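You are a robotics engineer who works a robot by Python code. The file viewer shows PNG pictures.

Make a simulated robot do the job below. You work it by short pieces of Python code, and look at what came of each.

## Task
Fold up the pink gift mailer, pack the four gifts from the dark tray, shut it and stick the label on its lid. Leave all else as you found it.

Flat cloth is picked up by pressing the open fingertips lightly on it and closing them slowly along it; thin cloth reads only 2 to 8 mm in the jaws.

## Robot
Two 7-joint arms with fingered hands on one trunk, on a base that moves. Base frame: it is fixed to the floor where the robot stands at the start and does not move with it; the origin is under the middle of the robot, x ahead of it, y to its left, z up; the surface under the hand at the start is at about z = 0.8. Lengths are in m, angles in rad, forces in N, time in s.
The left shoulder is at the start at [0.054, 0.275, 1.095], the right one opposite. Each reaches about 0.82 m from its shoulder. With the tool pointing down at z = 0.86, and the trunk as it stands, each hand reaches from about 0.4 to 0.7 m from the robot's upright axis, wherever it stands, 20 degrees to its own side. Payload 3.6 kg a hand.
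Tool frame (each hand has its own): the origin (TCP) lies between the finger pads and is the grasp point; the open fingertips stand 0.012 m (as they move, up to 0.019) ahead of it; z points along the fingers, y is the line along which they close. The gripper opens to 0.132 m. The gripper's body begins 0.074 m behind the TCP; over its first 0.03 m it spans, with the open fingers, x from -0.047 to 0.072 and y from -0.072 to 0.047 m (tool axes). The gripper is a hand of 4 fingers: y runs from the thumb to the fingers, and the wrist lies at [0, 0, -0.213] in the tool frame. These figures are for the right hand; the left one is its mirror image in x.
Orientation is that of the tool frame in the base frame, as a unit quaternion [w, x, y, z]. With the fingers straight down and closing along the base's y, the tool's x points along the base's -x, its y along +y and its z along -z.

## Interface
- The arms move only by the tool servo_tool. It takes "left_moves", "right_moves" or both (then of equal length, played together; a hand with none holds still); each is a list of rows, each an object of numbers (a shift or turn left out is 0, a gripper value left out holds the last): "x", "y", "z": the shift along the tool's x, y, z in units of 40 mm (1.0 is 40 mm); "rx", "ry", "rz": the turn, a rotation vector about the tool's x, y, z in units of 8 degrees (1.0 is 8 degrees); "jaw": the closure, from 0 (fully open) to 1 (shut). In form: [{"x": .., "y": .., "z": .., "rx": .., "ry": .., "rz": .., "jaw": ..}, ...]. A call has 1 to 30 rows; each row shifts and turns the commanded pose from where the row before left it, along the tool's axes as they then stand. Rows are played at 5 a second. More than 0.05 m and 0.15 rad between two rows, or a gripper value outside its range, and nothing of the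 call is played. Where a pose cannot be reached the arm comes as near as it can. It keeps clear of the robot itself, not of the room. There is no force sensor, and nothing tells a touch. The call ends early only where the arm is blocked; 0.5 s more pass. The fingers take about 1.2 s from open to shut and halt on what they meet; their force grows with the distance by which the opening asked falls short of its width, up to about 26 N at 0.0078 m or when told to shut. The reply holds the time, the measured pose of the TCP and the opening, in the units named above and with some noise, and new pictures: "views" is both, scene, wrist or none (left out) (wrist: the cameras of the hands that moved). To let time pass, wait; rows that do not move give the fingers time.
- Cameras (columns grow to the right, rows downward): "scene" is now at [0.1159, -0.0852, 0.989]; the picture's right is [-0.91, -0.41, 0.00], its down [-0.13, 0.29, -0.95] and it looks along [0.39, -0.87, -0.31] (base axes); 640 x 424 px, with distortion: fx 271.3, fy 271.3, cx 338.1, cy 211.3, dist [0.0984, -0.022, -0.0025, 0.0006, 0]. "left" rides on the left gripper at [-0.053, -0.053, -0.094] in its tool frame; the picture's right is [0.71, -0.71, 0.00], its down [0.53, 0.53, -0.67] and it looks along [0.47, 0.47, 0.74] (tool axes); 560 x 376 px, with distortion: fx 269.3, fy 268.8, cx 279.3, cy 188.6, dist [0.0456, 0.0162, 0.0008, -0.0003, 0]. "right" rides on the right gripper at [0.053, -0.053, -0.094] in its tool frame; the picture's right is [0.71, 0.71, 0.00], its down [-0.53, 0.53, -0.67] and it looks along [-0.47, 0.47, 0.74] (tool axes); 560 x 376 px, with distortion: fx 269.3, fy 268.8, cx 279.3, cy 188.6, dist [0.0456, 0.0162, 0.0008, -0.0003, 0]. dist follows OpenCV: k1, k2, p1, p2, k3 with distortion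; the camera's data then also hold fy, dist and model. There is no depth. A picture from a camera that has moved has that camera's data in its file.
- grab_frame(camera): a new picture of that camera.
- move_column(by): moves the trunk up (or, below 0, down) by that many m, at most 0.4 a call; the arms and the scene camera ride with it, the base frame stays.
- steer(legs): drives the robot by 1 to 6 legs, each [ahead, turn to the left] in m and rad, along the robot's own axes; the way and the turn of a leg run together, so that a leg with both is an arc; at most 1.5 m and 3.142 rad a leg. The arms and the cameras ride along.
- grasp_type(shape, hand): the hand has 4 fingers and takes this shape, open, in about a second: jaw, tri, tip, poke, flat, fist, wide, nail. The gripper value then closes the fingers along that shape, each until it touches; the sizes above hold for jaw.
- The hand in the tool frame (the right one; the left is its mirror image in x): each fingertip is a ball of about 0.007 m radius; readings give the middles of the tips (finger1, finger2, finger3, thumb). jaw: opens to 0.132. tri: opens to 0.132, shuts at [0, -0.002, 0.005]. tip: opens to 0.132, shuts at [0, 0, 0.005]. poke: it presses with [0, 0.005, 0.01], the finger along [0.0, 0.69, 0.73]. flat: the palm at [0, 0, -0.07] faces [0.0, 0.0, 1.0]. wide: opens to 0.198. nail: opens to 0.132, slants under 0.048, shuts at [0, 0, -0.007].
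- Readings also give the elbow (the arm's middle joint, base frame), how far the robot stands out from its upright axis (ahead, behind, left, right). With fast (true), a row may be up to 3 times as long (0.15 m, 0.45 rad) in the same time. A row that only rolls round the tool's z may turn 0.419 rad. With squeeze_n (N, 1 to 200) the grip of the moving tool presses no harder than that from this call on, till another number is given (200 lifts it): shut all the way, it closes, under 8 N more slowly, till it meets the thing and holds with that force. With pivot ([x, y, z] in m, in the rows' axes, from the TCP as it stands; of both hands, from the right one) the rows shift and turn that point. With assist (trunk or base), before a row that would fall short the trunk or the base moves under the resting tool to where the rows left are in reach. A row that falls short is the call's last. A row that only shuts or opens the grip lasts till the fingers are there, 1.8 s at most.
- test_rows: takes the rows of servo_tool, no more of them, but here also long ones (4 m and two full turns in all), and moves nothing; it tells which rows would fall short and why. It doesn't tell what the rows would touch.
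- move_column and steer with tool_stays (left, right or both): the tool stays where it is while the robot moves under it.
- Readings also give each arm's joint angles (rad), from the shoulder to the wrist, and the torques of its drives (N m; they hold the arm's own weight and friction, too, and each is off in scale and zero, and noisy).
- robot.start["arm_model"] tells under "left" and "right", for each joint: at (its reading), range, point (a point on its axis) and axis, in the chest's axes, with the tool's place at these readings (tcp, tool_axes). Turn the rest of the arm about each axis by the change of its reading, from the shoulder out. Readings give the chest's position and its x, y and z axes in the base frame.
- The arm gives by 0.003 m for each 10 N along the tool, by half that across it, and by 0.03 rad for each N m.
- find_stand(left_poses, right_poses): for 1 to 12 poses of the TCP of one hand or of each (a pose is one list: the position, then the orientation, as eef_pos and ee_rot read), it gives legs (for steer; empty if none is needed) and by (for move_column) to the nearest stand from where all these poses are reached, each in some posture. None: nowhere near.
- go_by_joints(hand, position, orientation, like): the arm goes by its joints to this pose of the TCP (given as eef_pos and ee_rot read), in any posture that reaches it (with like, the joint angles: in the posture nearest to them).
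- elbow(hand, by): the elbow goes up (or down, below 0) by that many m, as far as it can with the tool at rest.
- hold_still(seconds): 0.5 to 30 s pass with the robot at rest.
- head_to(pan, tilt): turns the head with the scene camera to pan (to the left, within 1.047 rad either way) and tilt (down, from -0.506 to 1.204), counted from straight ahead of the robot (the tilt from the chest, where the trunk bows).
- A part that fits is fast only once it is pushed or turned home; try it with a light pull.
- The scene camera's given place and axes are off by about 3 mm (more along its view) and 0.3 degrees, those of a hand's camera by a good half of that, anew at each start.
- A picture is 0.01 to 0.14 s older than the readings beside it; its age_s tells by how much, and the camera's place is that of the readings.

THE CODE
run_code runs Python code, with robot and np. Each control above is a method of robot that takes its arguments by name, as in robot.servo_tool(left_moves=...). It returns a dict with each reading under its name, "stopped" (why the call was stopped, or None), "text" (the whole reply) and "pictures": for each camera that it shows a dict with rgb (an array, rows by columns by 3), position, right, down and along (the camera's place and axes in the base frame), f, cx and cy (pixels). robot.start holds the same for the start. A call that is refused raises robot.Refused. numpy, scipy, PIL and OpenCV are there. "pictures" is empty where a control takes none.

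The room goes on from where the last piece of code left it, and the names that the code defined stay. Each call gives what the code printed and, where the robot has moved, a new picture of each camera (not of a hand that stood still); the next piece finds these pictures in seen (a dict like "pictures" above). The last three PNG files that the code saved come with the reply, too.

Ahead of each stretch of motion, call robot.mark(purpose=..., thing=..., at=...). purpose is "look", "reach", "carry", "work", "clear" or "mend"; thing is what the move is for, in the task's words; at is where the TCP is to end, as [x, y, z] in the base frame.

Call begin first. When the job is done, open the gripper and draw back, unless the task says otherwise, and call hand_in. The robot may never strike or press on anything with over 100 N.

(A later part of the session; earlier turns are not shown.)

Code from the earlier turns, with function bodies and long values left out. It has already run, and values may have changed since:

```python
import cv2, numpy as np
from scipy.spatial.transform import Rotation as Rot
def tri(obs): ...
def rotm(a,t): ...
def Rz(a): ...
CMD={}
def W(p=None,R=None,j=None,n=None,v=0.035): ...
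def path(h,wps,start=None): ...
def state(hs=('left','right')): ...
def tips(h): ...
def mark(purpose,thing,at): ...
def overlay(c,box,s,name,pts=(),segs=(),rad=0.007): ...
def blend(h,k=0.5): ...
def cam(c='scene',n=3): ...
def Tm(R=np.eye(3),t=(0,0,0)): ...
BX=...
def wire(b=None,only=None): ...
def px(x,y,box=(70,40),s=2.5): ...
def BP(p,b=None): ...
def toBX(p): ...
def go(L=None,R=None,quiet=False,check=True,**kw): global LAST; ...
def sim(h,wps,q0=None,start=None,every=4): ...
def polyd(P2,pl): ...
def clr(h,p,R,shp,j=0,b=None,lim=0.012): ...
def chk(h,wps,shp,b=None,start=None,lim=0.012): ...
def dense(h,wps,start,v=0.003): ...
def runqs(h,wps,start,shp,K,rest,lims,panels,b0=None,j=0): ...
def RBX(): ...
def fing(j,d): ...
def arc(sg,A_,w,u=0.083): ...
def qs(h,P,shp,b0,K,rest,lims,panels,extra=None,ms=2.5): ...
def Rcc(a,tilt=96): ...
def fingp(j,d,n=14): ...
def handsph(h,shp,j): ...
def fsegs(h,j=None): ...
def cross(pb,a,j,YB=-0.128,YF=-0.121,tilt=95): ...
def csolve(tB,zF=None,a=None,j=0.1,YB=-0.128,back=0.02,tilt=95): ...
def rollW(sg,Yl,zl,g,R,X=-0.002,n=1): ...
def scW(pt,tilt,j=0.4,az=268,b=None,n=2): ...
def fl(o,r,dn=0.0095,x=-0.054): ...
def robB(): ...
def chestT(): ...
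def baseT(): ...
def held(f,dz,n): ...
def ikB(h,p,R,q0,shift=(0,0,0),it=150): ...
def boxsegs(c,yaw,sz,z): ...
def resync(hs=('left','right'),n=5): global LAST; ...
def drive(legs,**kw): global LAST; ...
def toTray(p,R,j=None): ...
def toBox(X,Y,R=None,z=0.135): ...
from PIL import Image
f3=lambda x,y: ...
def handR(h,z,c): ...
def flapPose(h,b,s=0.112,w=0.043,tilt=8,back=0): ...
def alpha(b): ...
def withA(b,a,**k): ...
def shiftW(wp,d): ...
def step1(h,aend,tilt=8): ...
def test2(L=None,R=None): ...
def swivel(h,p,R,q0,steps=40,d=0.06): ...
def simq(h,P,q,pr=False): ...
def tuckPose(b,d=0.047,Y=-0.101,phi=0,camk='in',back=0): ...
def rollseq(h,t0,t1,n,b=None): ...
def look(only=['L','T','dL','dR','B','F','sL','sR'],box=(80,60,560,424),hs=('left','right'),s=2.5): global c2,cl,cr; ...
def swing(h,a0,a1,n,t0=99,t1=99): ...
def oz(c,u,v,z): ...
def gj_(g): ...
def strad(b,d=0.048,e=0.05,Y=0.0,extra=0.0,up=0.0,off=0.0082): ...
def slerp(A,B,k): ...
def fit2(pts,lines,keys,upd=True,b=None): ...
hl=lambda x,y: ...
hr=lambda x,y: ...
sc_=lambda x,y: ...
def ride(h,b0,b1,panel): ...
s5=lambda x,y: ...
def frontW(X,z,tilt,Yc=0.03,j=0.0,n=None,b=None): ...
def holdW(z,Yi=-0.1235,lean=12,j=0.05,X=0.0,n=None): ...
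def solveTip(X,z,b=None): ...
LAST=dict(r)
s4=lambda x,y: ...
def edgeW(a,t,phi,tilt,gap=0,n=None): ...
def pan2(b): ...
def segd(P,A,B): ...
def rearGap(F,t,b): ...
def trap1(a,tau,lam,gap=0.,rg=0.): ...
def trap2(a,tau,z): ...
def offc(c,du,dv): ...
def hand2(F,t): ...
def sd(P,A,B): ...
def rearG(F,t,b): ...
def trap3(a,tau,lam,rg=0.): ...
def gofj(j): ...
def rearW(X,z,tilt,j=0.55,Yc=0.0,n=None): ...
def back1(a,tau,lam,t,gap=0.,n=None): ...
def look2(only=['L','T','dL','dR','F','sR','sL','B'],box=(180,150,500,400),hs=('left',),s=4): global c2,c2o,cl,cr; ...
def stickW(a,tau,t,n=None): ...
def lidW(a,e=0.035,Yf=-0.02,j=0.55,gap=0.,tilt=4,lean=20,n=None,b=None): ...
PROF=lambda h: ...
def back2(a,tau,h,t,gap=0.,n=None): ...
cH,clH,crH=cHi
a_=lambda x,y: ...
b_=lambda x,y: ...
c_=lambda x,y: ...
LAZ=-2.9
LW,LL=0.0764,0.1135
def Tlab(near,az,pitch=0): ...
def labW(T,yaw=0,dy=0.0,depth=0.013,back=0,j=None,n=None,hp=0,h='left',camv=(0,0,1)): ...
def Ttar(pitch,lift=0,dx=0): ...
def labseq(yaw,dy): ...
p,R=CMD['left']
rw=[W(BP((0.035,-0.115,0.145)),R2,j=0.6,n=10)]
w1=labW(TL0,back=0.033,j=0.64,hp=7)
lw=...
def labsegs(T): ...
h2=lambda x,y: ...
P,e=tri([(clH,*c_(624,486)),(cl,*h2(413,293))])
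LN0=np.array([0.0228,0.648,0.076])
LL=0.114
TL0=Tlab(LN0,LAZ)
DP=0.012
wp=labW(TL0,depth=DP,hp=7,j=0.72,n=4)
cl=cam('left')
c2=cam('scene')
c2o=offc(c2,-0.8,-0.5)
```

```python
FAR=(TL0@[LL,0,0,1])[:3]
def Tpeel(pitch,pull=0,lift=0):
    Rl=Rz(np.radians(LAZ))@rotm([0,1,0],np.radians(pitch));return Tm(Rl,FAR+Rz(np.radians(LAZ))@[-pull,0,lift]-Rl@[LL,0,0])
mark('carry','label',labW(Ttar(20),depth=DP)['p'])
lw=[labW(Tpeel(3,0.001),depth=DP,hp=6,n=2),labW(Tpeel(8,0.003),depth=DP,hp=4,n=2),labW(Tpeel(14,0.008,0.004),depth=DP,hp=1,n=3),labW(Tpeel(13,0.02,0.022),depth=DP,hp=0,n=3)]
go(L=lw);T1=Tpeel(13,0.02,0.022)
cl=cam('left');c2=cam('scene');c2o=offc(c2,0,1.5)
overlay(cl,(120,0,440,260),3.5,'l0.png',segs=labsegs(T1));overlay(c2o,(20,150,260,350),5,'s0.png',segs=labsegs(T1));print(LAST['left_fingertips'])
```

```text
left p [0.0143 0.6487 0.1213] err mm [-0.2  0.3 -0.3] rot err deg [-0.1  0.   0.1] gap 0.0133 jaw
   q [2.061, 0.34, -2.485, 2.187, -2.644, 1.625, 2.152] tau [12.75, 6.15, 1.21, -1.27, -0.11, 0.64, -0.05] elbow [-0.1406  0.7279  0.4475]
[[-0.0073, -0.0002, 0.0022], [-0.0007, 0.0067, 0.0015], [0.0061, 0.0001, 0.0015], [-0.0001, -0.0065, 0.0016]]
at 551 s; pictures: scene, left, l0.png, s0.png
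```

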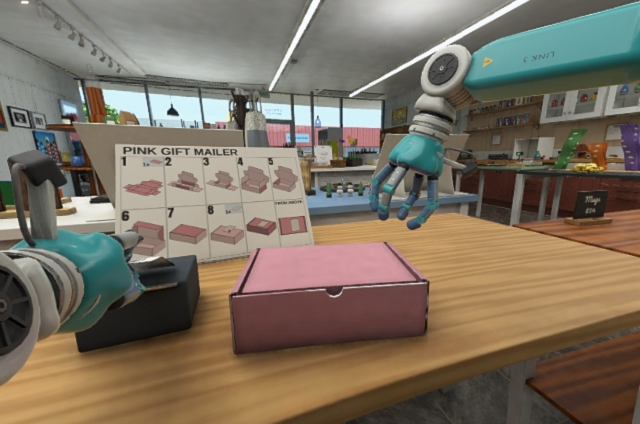

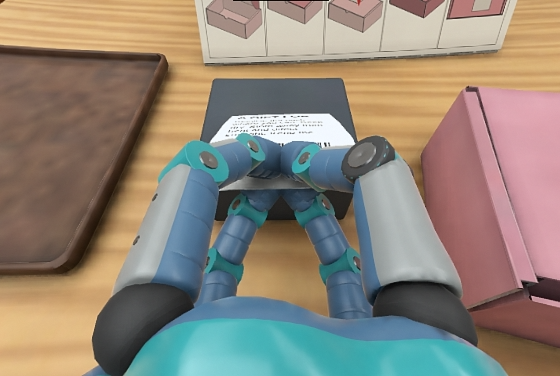

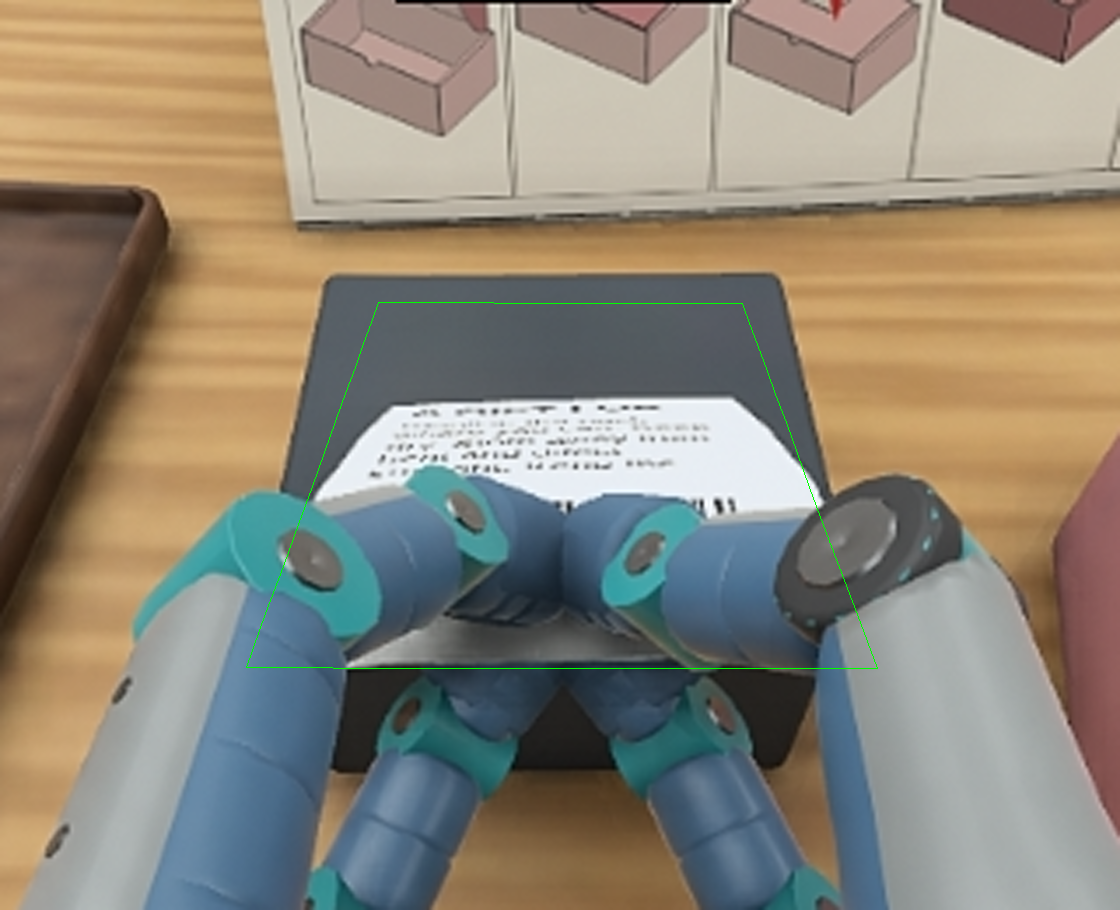

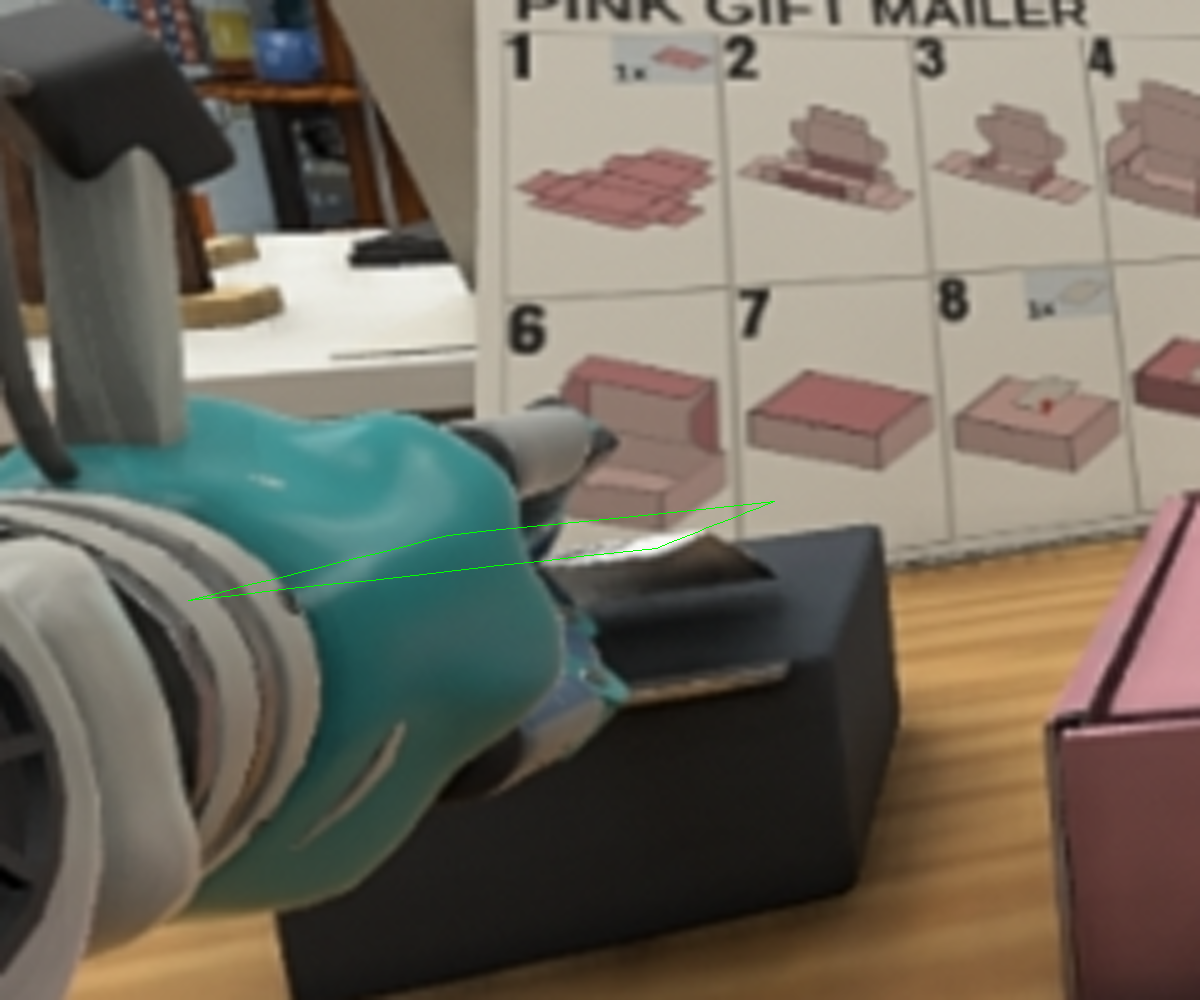

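```python
l35=lambda x,y:px(x,y,(120,0),3.5)
print(oz(cl,*l35(393,405),0.076),oz(cl,*l35(733,398),0.076))
def pinW(P,az,pitch,n=None,j=None,back=0):
    T=Tlab(np.zeros(3),az,pitch);T[:3,3]=np.array(P)-T[:3,:3]@[DP,0,0];return labW(T,depth=DP,n=n,j=j,back=back)
th=BX['th']
lw=[pinW((0.008,0.645,0.152),LAZ,11,n=3),pinW((0.0,0.61,0.166),LAZ-2,10,n=2),pinW(BP((-0.032,0.02,0.166)),th+2,10,n=7),pinW(BP((-0.032,-0.022,0.162)),th,10,n=3)]
print(test2(L=lw));simq('left',path('left',lw),np.array(LAST['left_joint angles']));print(toBX(CMD['right'][0]),[toBX(t) for t in tips('right')])
```

```text
[0.1127 0.6813 0.076 ] [0.1115 0.6041 0.076 ]
every row is in reach
left min [ 2.08 -0.07 -2.48  1.55 -2.63  1.41  1.73] max [ 2.17  0.35 -2.13  2.24 -2.41  1.66  2.15] end [ 2.14 -0.07 -2.13  1.55 -2.41  1.41  1.73] err 0.0003
[ 0.035 -0.115  0.145] [array([ 0.0116, -0.1351,  0.1335]), array([ 0.0123, -0.091 ,  0.1489]), array([ 0.0581, -0.0929,  0.1529]), array([ 0.0591, -0.1364,  0.1359])]
at 551 s; pictures: scene
```

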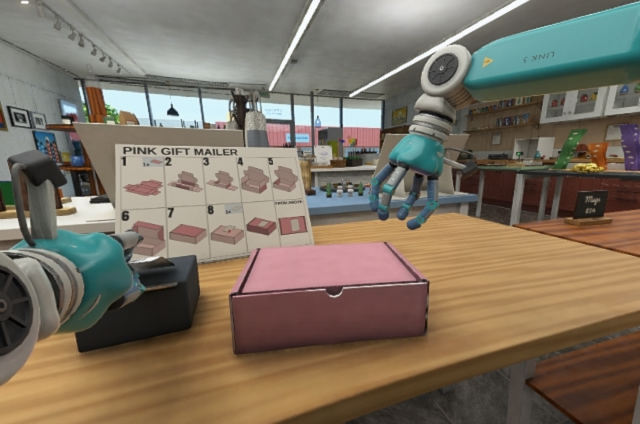

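```python
lw=[pinW((0.012,0.64,0.148),LAZ,11,n=3),pinW((0.005,0.60,0.157),LAZ-2,10,n=2),pinW(BP((-0.028,0.02,0.155)),th+2,10,n=7),pinW(BP((-0.028,-0.022,0.148)),th,10,n=3),W(n=2)]
go(L=lw)
cl=cam('left');cr=cam('right');c2=cam('scene');c2o=offc(c2,0,1.5)
TT=Ttar(0);S=labsegs(TT)+wire(only=['L','F'])
overlay(cl,(0,0,560,376),2,'l0.png',segs=S);overlay(cr,(0,0,560,376),2,'r0.png',segs=S);print()
```

```text
left p [-0.0183  0.3781  0.1491] err mm [ 1.8 -0.7  0.6] rot err deg [-0.   0.3 -0.1] gap 0.0127 jaw
   q [1.838, 0.051, -1.892, 1.531, -2.71, 1.583, 1.454] tau [13.35, 6.98, 4.11, -2.39, -0.49, 0.37, 0.02] elbow [-0.1526  0.6597  0.3594]
at 555 s; pictures: scene, left, l0.png, r0.png
```

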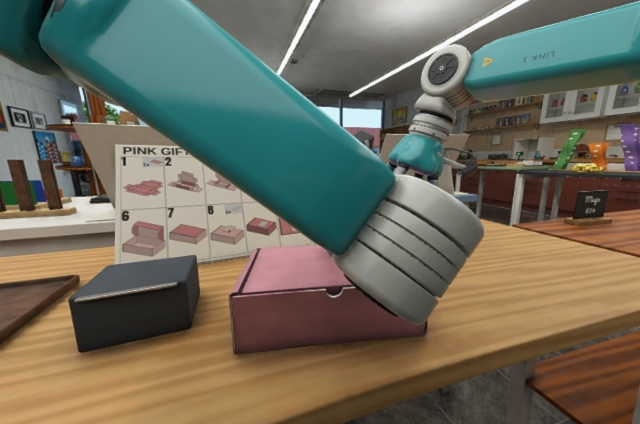

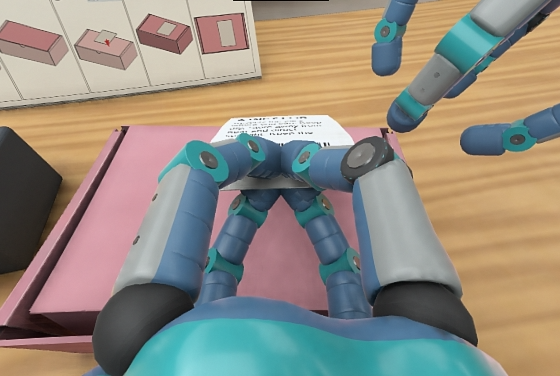

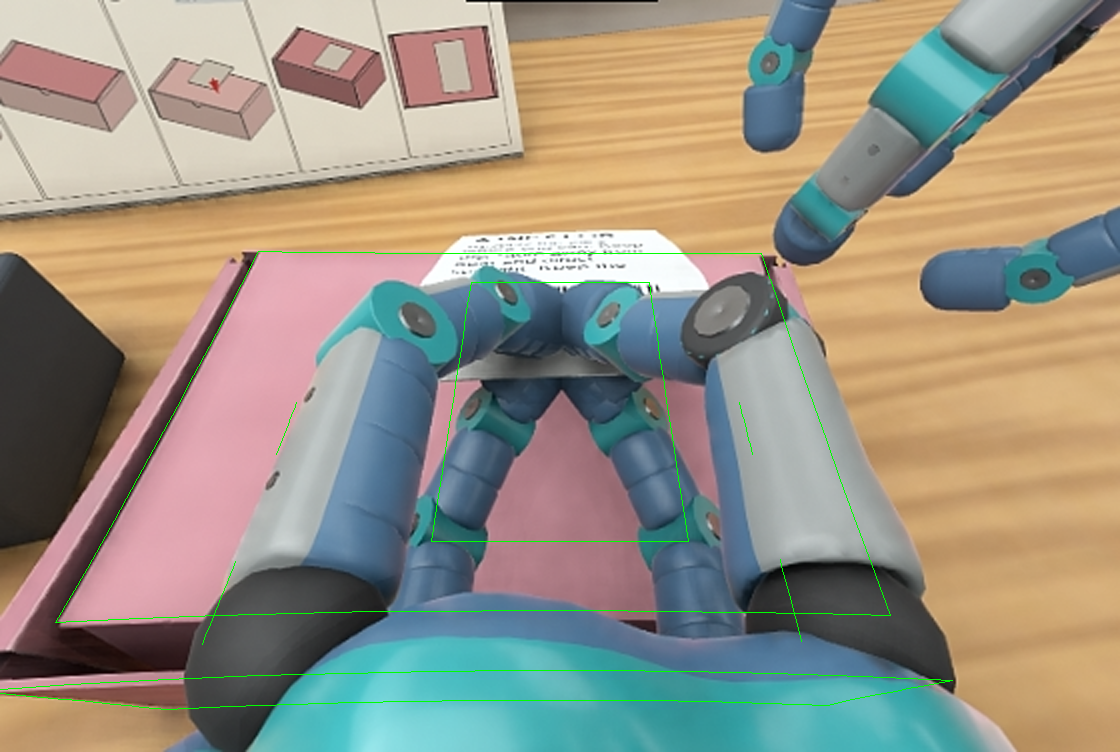

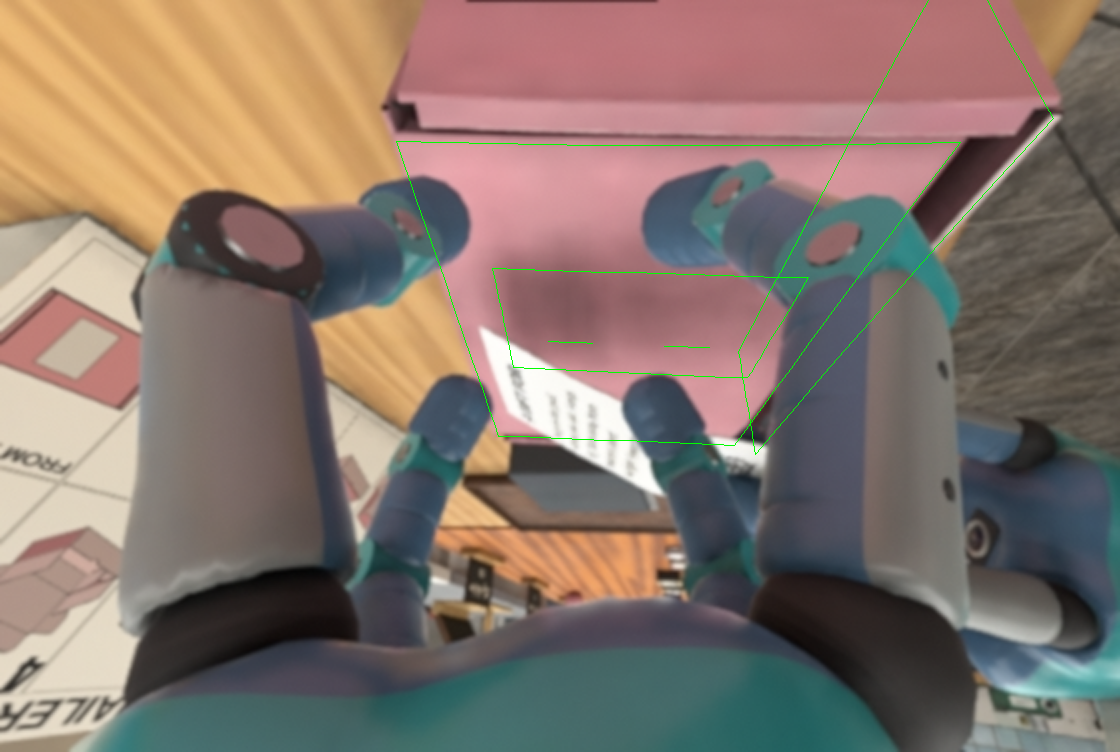

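```python
for nm,A,B_ in [('FR',(657,230),(480,326)),('FL',(461,236),(508,412))]:
    P,e=tri([(cl,*h2(*A)),(cr,*h2(*B_))]);print(nm,toBX(P).round(4),e)
print('pinch',toBX(np.mean(tips('left'),0)))
print('lid corners L cam',toBX(oz(cl,*h2(254,253),0.0805)),toBX(oz(cl,*h2(761,256),0.0805)),toBX(oz(cl,*h2(60,624),0.0795)))
print('lid corners R cam',toBX(oz(cr,*h2(395,138),0.0805)),toBX(oz(cr,*h2(965,139),0.0795)),toBX(oz(cr,*h2(490,437),0.0805)))
Image.fromarray(np.hstack([overlay(cl,(210,100,350,160),6,None),overlay(cr,(225,150,315,210),6,None)])).save('a.png');overlay(cl,(185,5,255,60),14,'b.png');print()
```

```text
FR [ 0.0665 -0.06    0.1067] [array([0. , 0.1]), array([-0.1,  0.1])]
FL [0.0655 0.0171 0.1047] [array([-0., -0.]), array([ 0., -0.])]
pinch [-0.0273 -0.0219  0.1491]
lid corners L cam [0.0837 0.114  0.0805] [ 0.0825 -0.1117  0.0805] [-0.0686  0.1103  0.0795]
lid corners R cam [ 0.0851 -0.1148  0.0805] [-0.0668 -0.1154  0.0795] [0.091  0.1135 0.0805]
at 555 s; pictures: a.png, b.png
```

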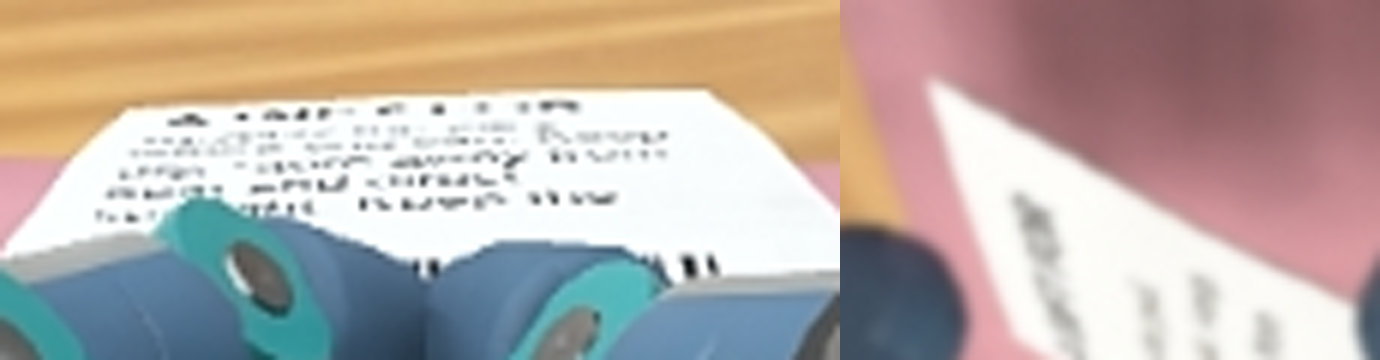

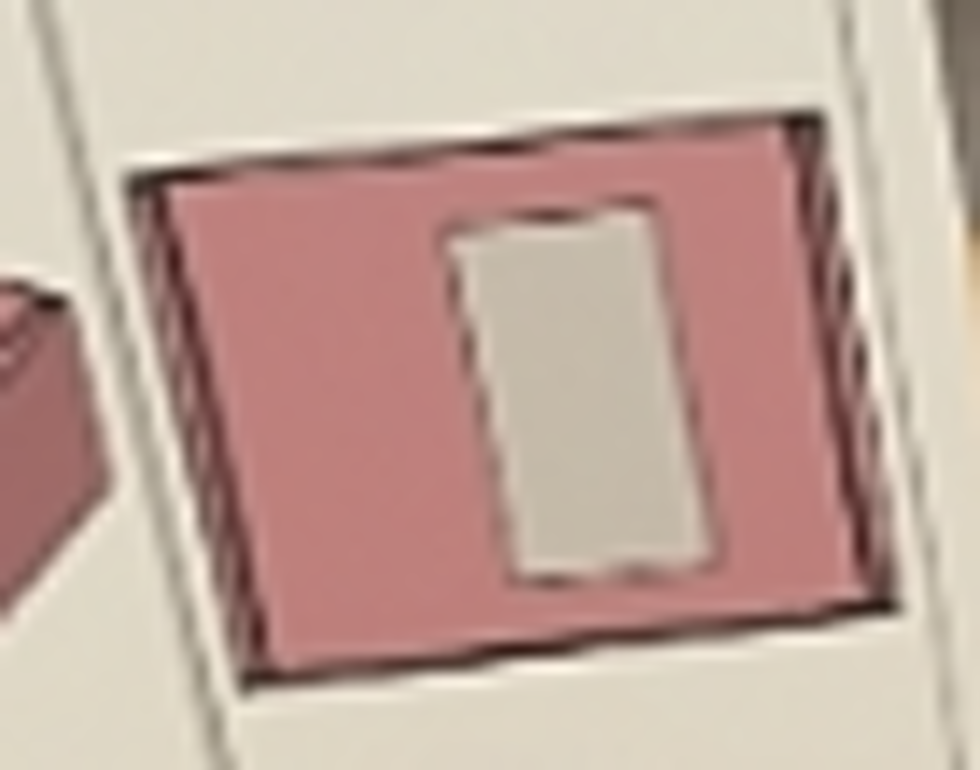

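```python
def pressW(X,z,Yc=-0.0217,j=0.55,tilt=14,n=None):
    g=gofj(j);M=RBX()@rotm([0,1,0],np.radians(-tilt))
    return W(BP((X,Yc,z))+M@[g,0,0.005],handR('right',M@[0,0,-1],M@[0,-1,0]),j=j,n=n)
blend('left',0.5)
lw=[pinW(BP((-0.0305,-0.0222,0.130)),th,11,n=3),pinW(BP((-0.0305,-0.0222,0.1235)),th,12,n=2),pinW(BP((-0.0325,-0.0222,0.116)),th,17,n=3),pinW(BP((-0.034,-0.0222,0.1105)),th,21,n=3)]
chk('left',lw,'jaw',lim=0.012)
rw=[W(n=4),W(BP((0.065,-0.075,0.14)),slerp(CMD['right'][1],pressW(0,0)['R'],0.5),n=3),pressW(0.052,0.107,n=5)]
print(test2(L=lw,R=rw+[pressW(0.052,0.083),pressW(-0.043,0.083)]));simq('right',path('right',rw+[pressW(0.052,0.083),pressW(-0.043,0.083)]),np.array(LAST['right_joint angles']))
mark('carry','label',lw[-1]['p'])
go(L=lw,R=rw)
cl=cam('left');cr=cam('right')
TT=Ttar(0,dx=-0.002);S=labsegs(TT)+wire(only=['L'])
overlay(cl,(80,40,480,300),3,'l0.png',segs=S);overlay(cr,(0,0,560,376),2,'r0.png',segs=S);print([toBX(t) for t in tips('right')])
```

```text
every row is in reach
right min [ 1.48  0.34 -1.5   0.78 -1.69  1.27  1.43] max [ 1.65  0.78 -1.23  1.44 -1.32  1.32  2.02] end [ 1.62  0.58 -1.5   1.44 -1.69  1.28  2.02] err 0.0001
left p [-0.027   0.3819  0.1112] err mm [-1.1  1.8 -0.4] rot err deg [ 0.3 -0.2  0. ] gap 0.0127 jaw
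   q [1.808, 0.059, -1.871, 1.52, -2.59, 1.477, 1.415] tau [12.86, 6.27, 4.23, -2.47, -0.51, 0.34, -0.04] elbow [-0.1528  0.6613  0.3517]
right p [0.0829 0.3515 0.1214] err mm [ 1.6 -0.9  3.8] rot err deg [ 0.3  0.  -0.2] gap 0.0582 jaw
   q [1.658, 0.351, -1.438, 0.778, -1.583, 1.319, 1.574] tau [17.71, 4.86, 3.86, -1.54, 0.0, -0.15, -0.1] elbow [-0.2343  0.2529  0.3502]
[array([ 0.0516, -0.0477,  0.111 ]), array([0.0519, 0.003 , 0.1111]), array([0.1017, 0.004 , 0.1239]), array([ 0.1017, -0.0474,  0.1214])]
at 558 s; pictures: scene, right, left, l0.png, r0.png
```

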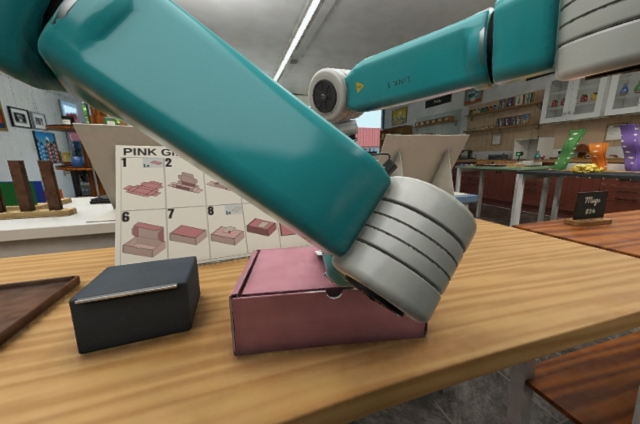

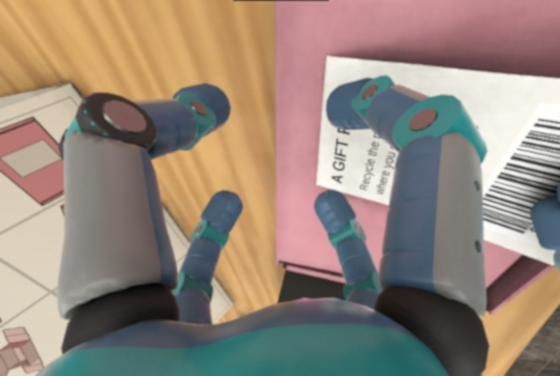

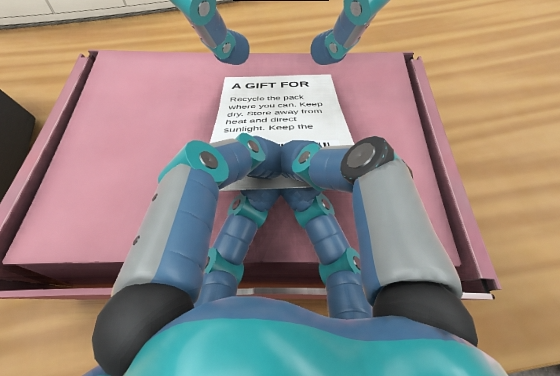

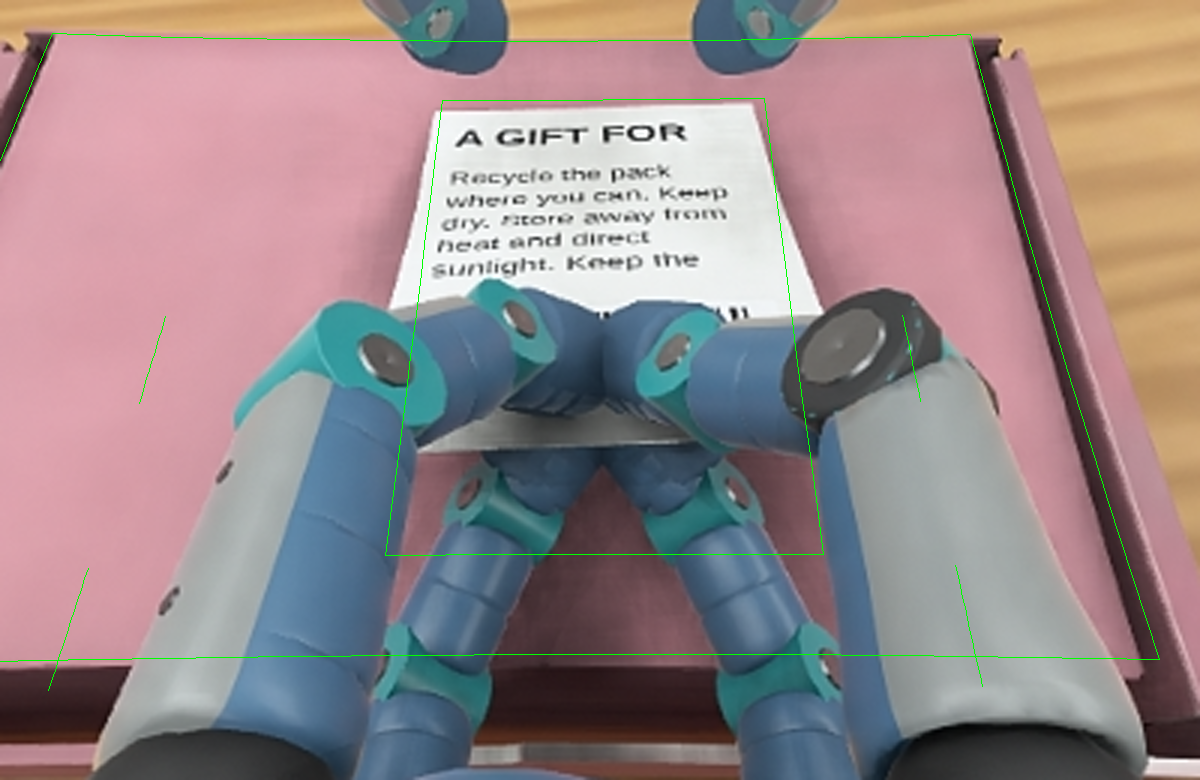

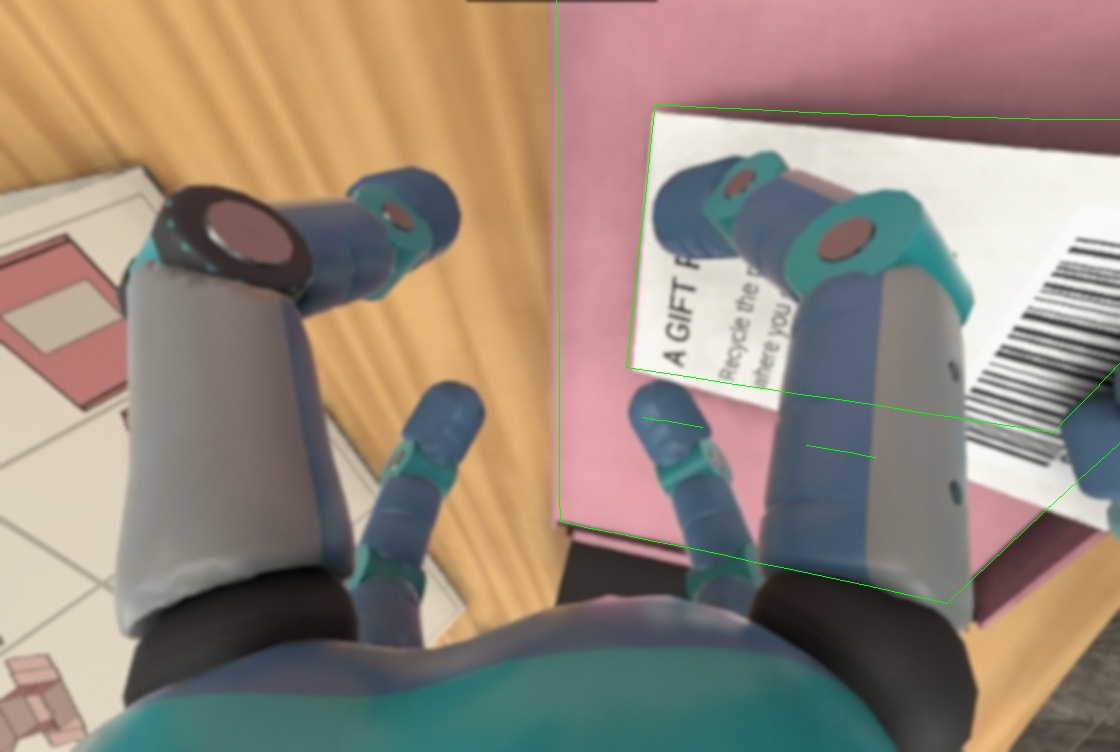

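```python
import inspect
state()
print(BX)
```

```text
left p [-0.027   0.3819  0.1112] err mm [-1.1  1.8 -0.4] rot err deg [ 0.3 -0.2  0. ] gap 0.0127 jaw
   q [1.808, 0.059, -1.871, 1.52, -2.59, 1.477, 1.415] tau [12.86, 6.27, 4.23, -2.47, -0.51, 0.34, -0.04] elbow [-0.1528  0.6613  0.3517]
right p [0.0829 0.3515 0.1214] err mm [ 1.6 -0.9  3.8] rot err deg [ 0.3  0.  -0.2] gap 0.0582 jaw
   q [1.658, 0.351, -1.438, 0.778, -1.583, 1.319, 1.574] tau [17.71, 4.86, 3.86, -1.54, 0.0, -0.15, -0.1] elbow [-0.2343  0.2529  0.3502]
{'x': 0.015445876211815562, 'y': 0.39223146541965964, 'th': -14.796794533919089, 'z': 0.002, 'pitch': 0, 'roll': 0, 'F': 87.3, 'B': 85.3, 'L': 95.39999999999999, 'T': 83, 'eFL': 90, 'eFR': 90, 'eBL': 90, 'eBR': 90, 'oL': 90, 'oR': 90, 'sL': 90, 'sR': 90, 'iL': 90, 'iR': 90, 'dL': 88, 'dR': 88}
at 558 s; pictures: none, as the robot has not moved
```

```python
cl=cam('left');cr=cam('right');cs=cam('scene')
Image.fromarray(cl['rgb']).resize((1120,752),Image.LANCZOS).save('a.png')
Image.fromarray(cr['rgb']).resize((1120,752),Image.LANCZOS).save('b.png')
Image.fromarray(cs['rgb']).resize((1280,848),Image.LANCZOS).save('c.png')
print([np.round(toBX(t),4) for t in tips('right')])
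print([np.round(toBX(t),4) for t in tips('left')])
print(DP)
```

```text
[array([ 0.0516, -0.0477,  0.111 ]), array([0.0519, 0.003 , 0.1111]), array([0.1017, 0.004 , 0.1239]), array([ 0.1017, -0.0474,  0.1214])]
[array([-0.0344, -0.0158,  0.1154]), array([-0.0385, -0.0155,  0.1067]), array([-0.0385, -0.025 ,  0.1065]), array([-0.0352, -0.0253,  0.115 ])]
0.012
at 558 s; pictures: a.png, b.png, c.png
```

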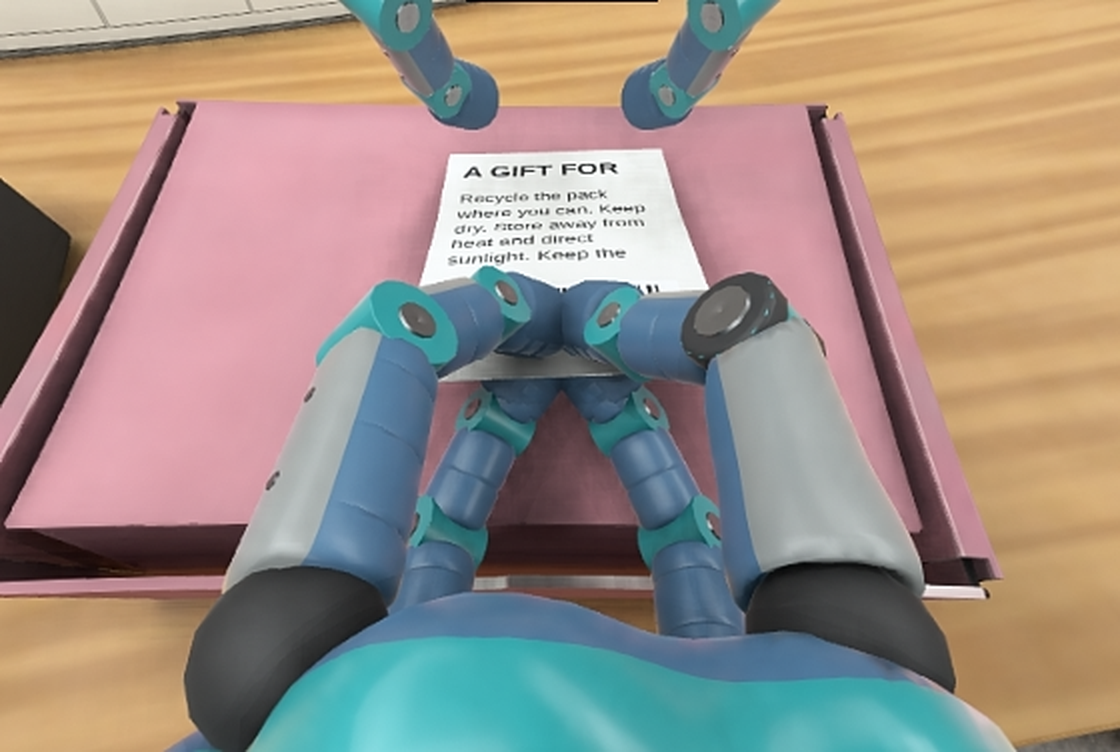

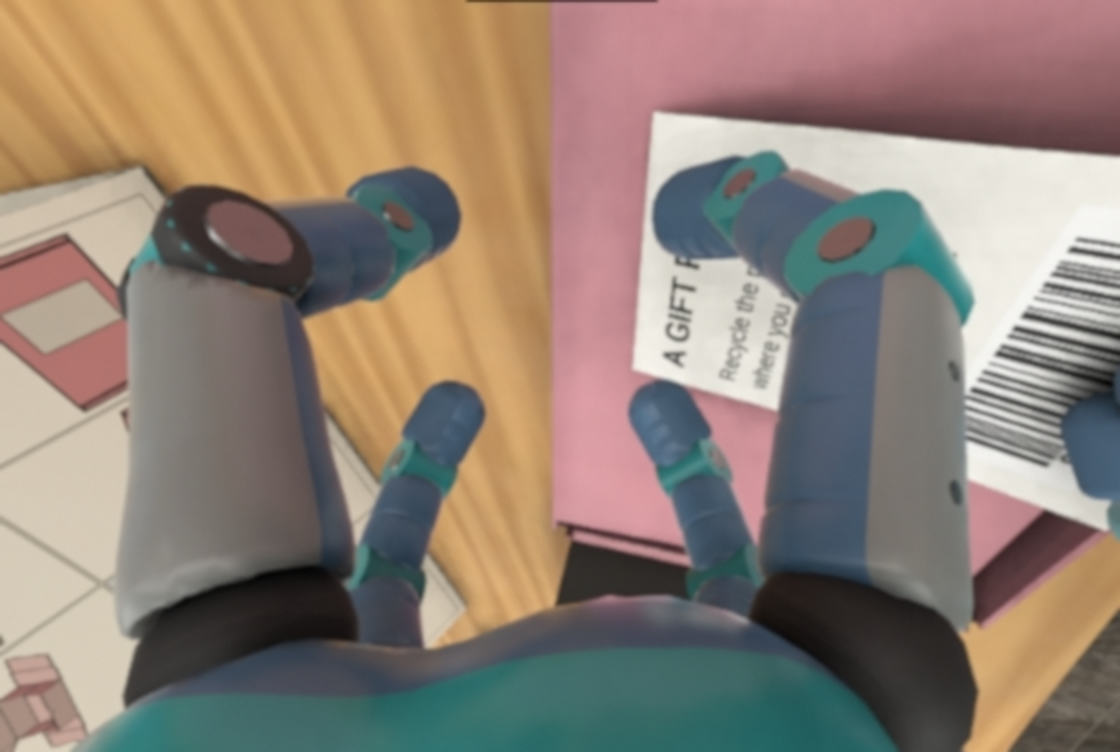

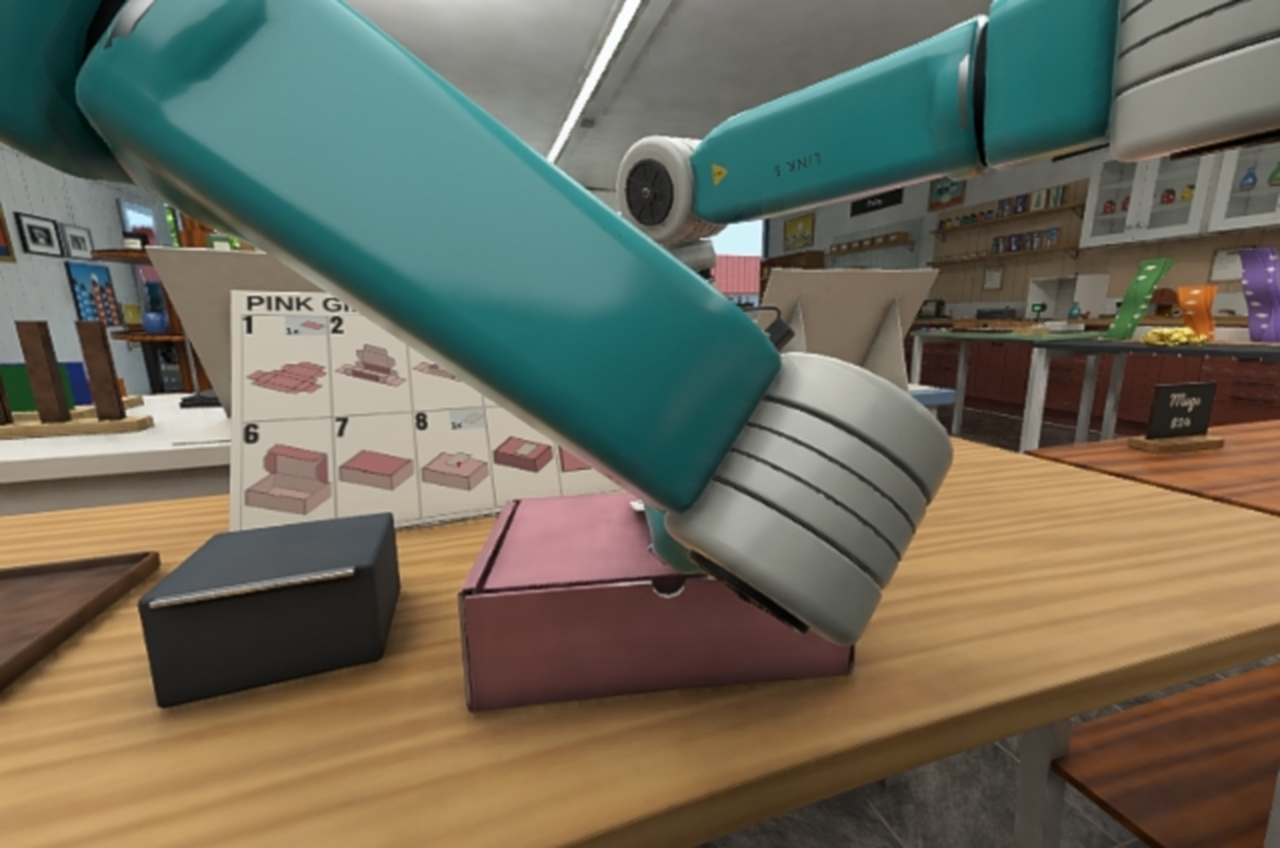

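```python
w=[pressW(0.051,0.088,n=3),pressW(0.051,0.081,n=3)]
print(test2(R=w))
mark('work','label',w[-1]['p'])
go(R=w)
print([np.round(toBX(t),4) for t in tips('right')])
cl=cam('left');cr=cam('right')
Image.fromarray(cl['rgb']).resize((1120,752),Image.LANCZOS).save('a.png')
Image.fromarray(cr['rgb']).resize((1120,752),Image.LANCZOS).save('b.png')
```

```text
every row is in reach
right p [0.0813 0.3524 0.099 ] err mm [ 0.9 -0.3  7.4] rot err deg [ 0.4  0.1 -0.2] gap 0.0585 jaw
   q [1.623, 0.346, -1.45, 0.791, -1.599, 1.285, 1.588] tau [13.62, 3.61, 2.57, -1.43, 0.19, 0.04, -0.1] elbow [-0.2331  0.2487  0.3356]
[array([ 0.0498, -0.0472,  0.0886]), array([0.0502, 0.0035, 0.0888]), array([0.0999, 0.0045, 0.1015]), array([ 0.0999, -0.0469,  0.099 ])]
at 559 s; pictures: scene, right, a.png, b.png
```

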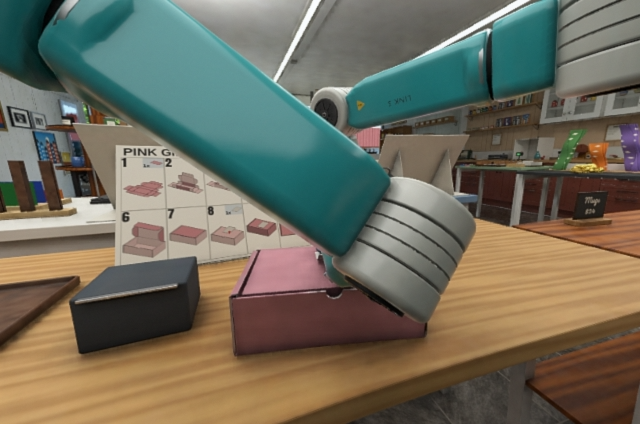

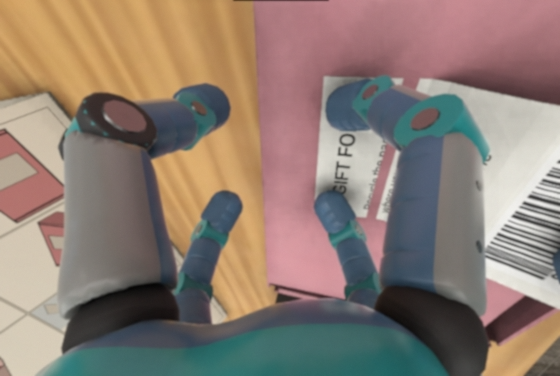

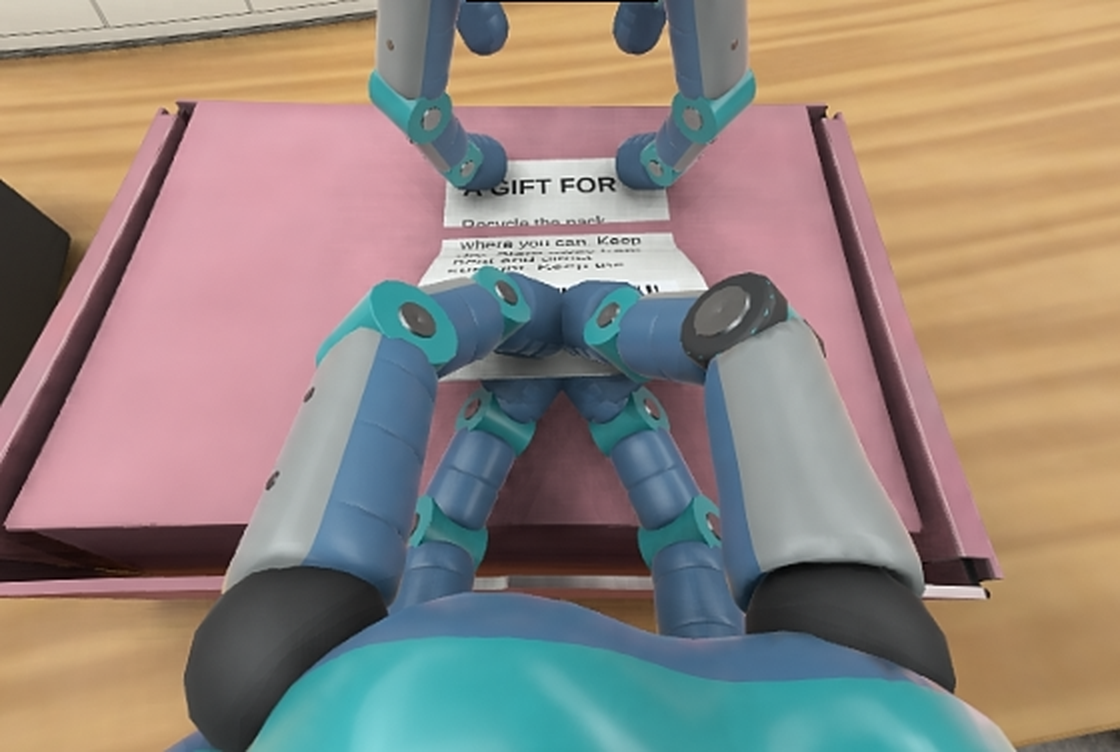

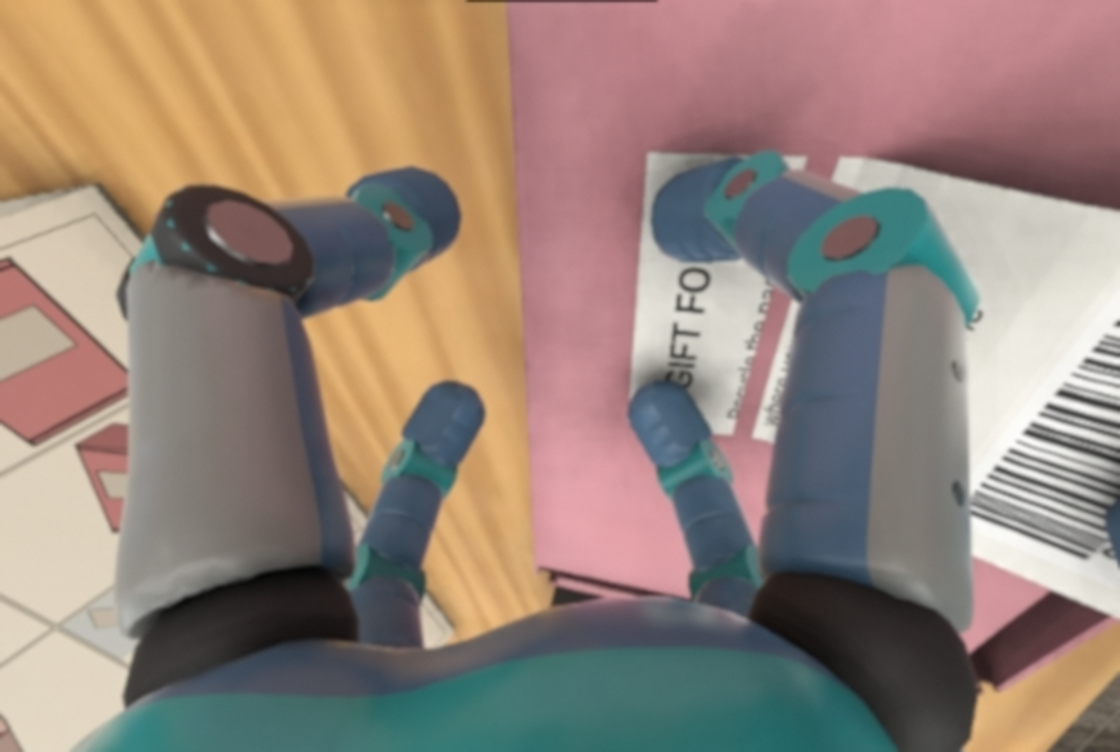

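```python
P0=BP((-0.034,-0.0222,0.1105))
w0=pinW(P0,BX['th'],21)
print(CMD['left'][0],w0['p'],np.degrees(Rot.from_matrix(w0['R']@CMD['left'][1].T).as_rotvec()))
w=[pinW(P0,BX['th'],21,j=0.85,n=1),pinW(P0,BX['th'],21,j=0.85,n=1),pinW(P0,BX['th'],21,j=0.85,back=0.02,n=2),pinW(P0,BX['th'],21,j=0.8,back=0.075,n=3)]
print(test2(L=w))
chk('left',w,'jaw',lim=0.012)
```

```text
[-0.0258  0.3802  0.1116] [-0.0258  0.3802  0.1116] [ 0.  0. -0.]
every row is in reach
left 0 [-0.037 -0.022  0.112] {'F': ('f2', 8), 'L': ('f3', 10), 'T': ('f2', 10)}
left 1 [-0.037 -0.022  0.112] {'F': ('f2', 8), 'L': ('f3', 10), 'T': ('f2', 10)}
left 2 [-0.046 -0.022  0.115] {'F': ('f2', 10)}
at 559 s; pictures: scene
```

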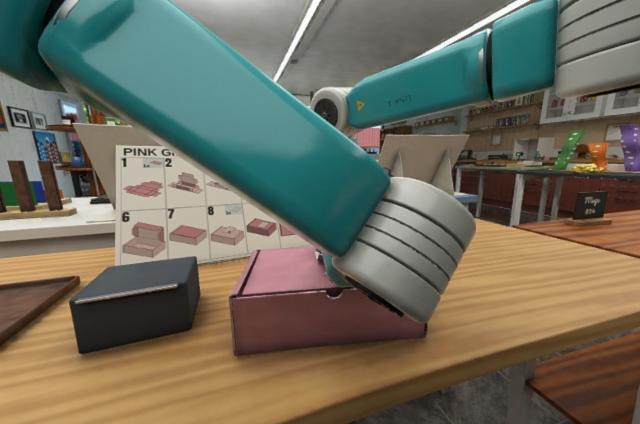

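```python
mark('clear','label',w[-1]['p'])
go(L=w)
cl=cam('left');cr=cam('right')
Image.fromarray(cl['rgb']).resize((1120,752),Image.LANCZOS).save('a.png')
Image.fromarray(cr['rgb']).resize((1120,752),Image.LANCZOS).save('b.png')
```

```text
left p [-0.0963  0.3982  0.138 ] err mm [-2.8  0.2 -0.5] rot err deg [ 0.3 -0.3  0.1] gap 0.0263 jaw
   q [1.857, 0.061, -1.777, 1.752, -2.539, 1.703, 1.466] tau [11.56, 6.39, 4.57, -1.98, -0.46, 0.35, -0.07] elbow [-0.1599  0.6555  0.3696]
at 563 s; pictures: scene, left, a.png, b.png
```

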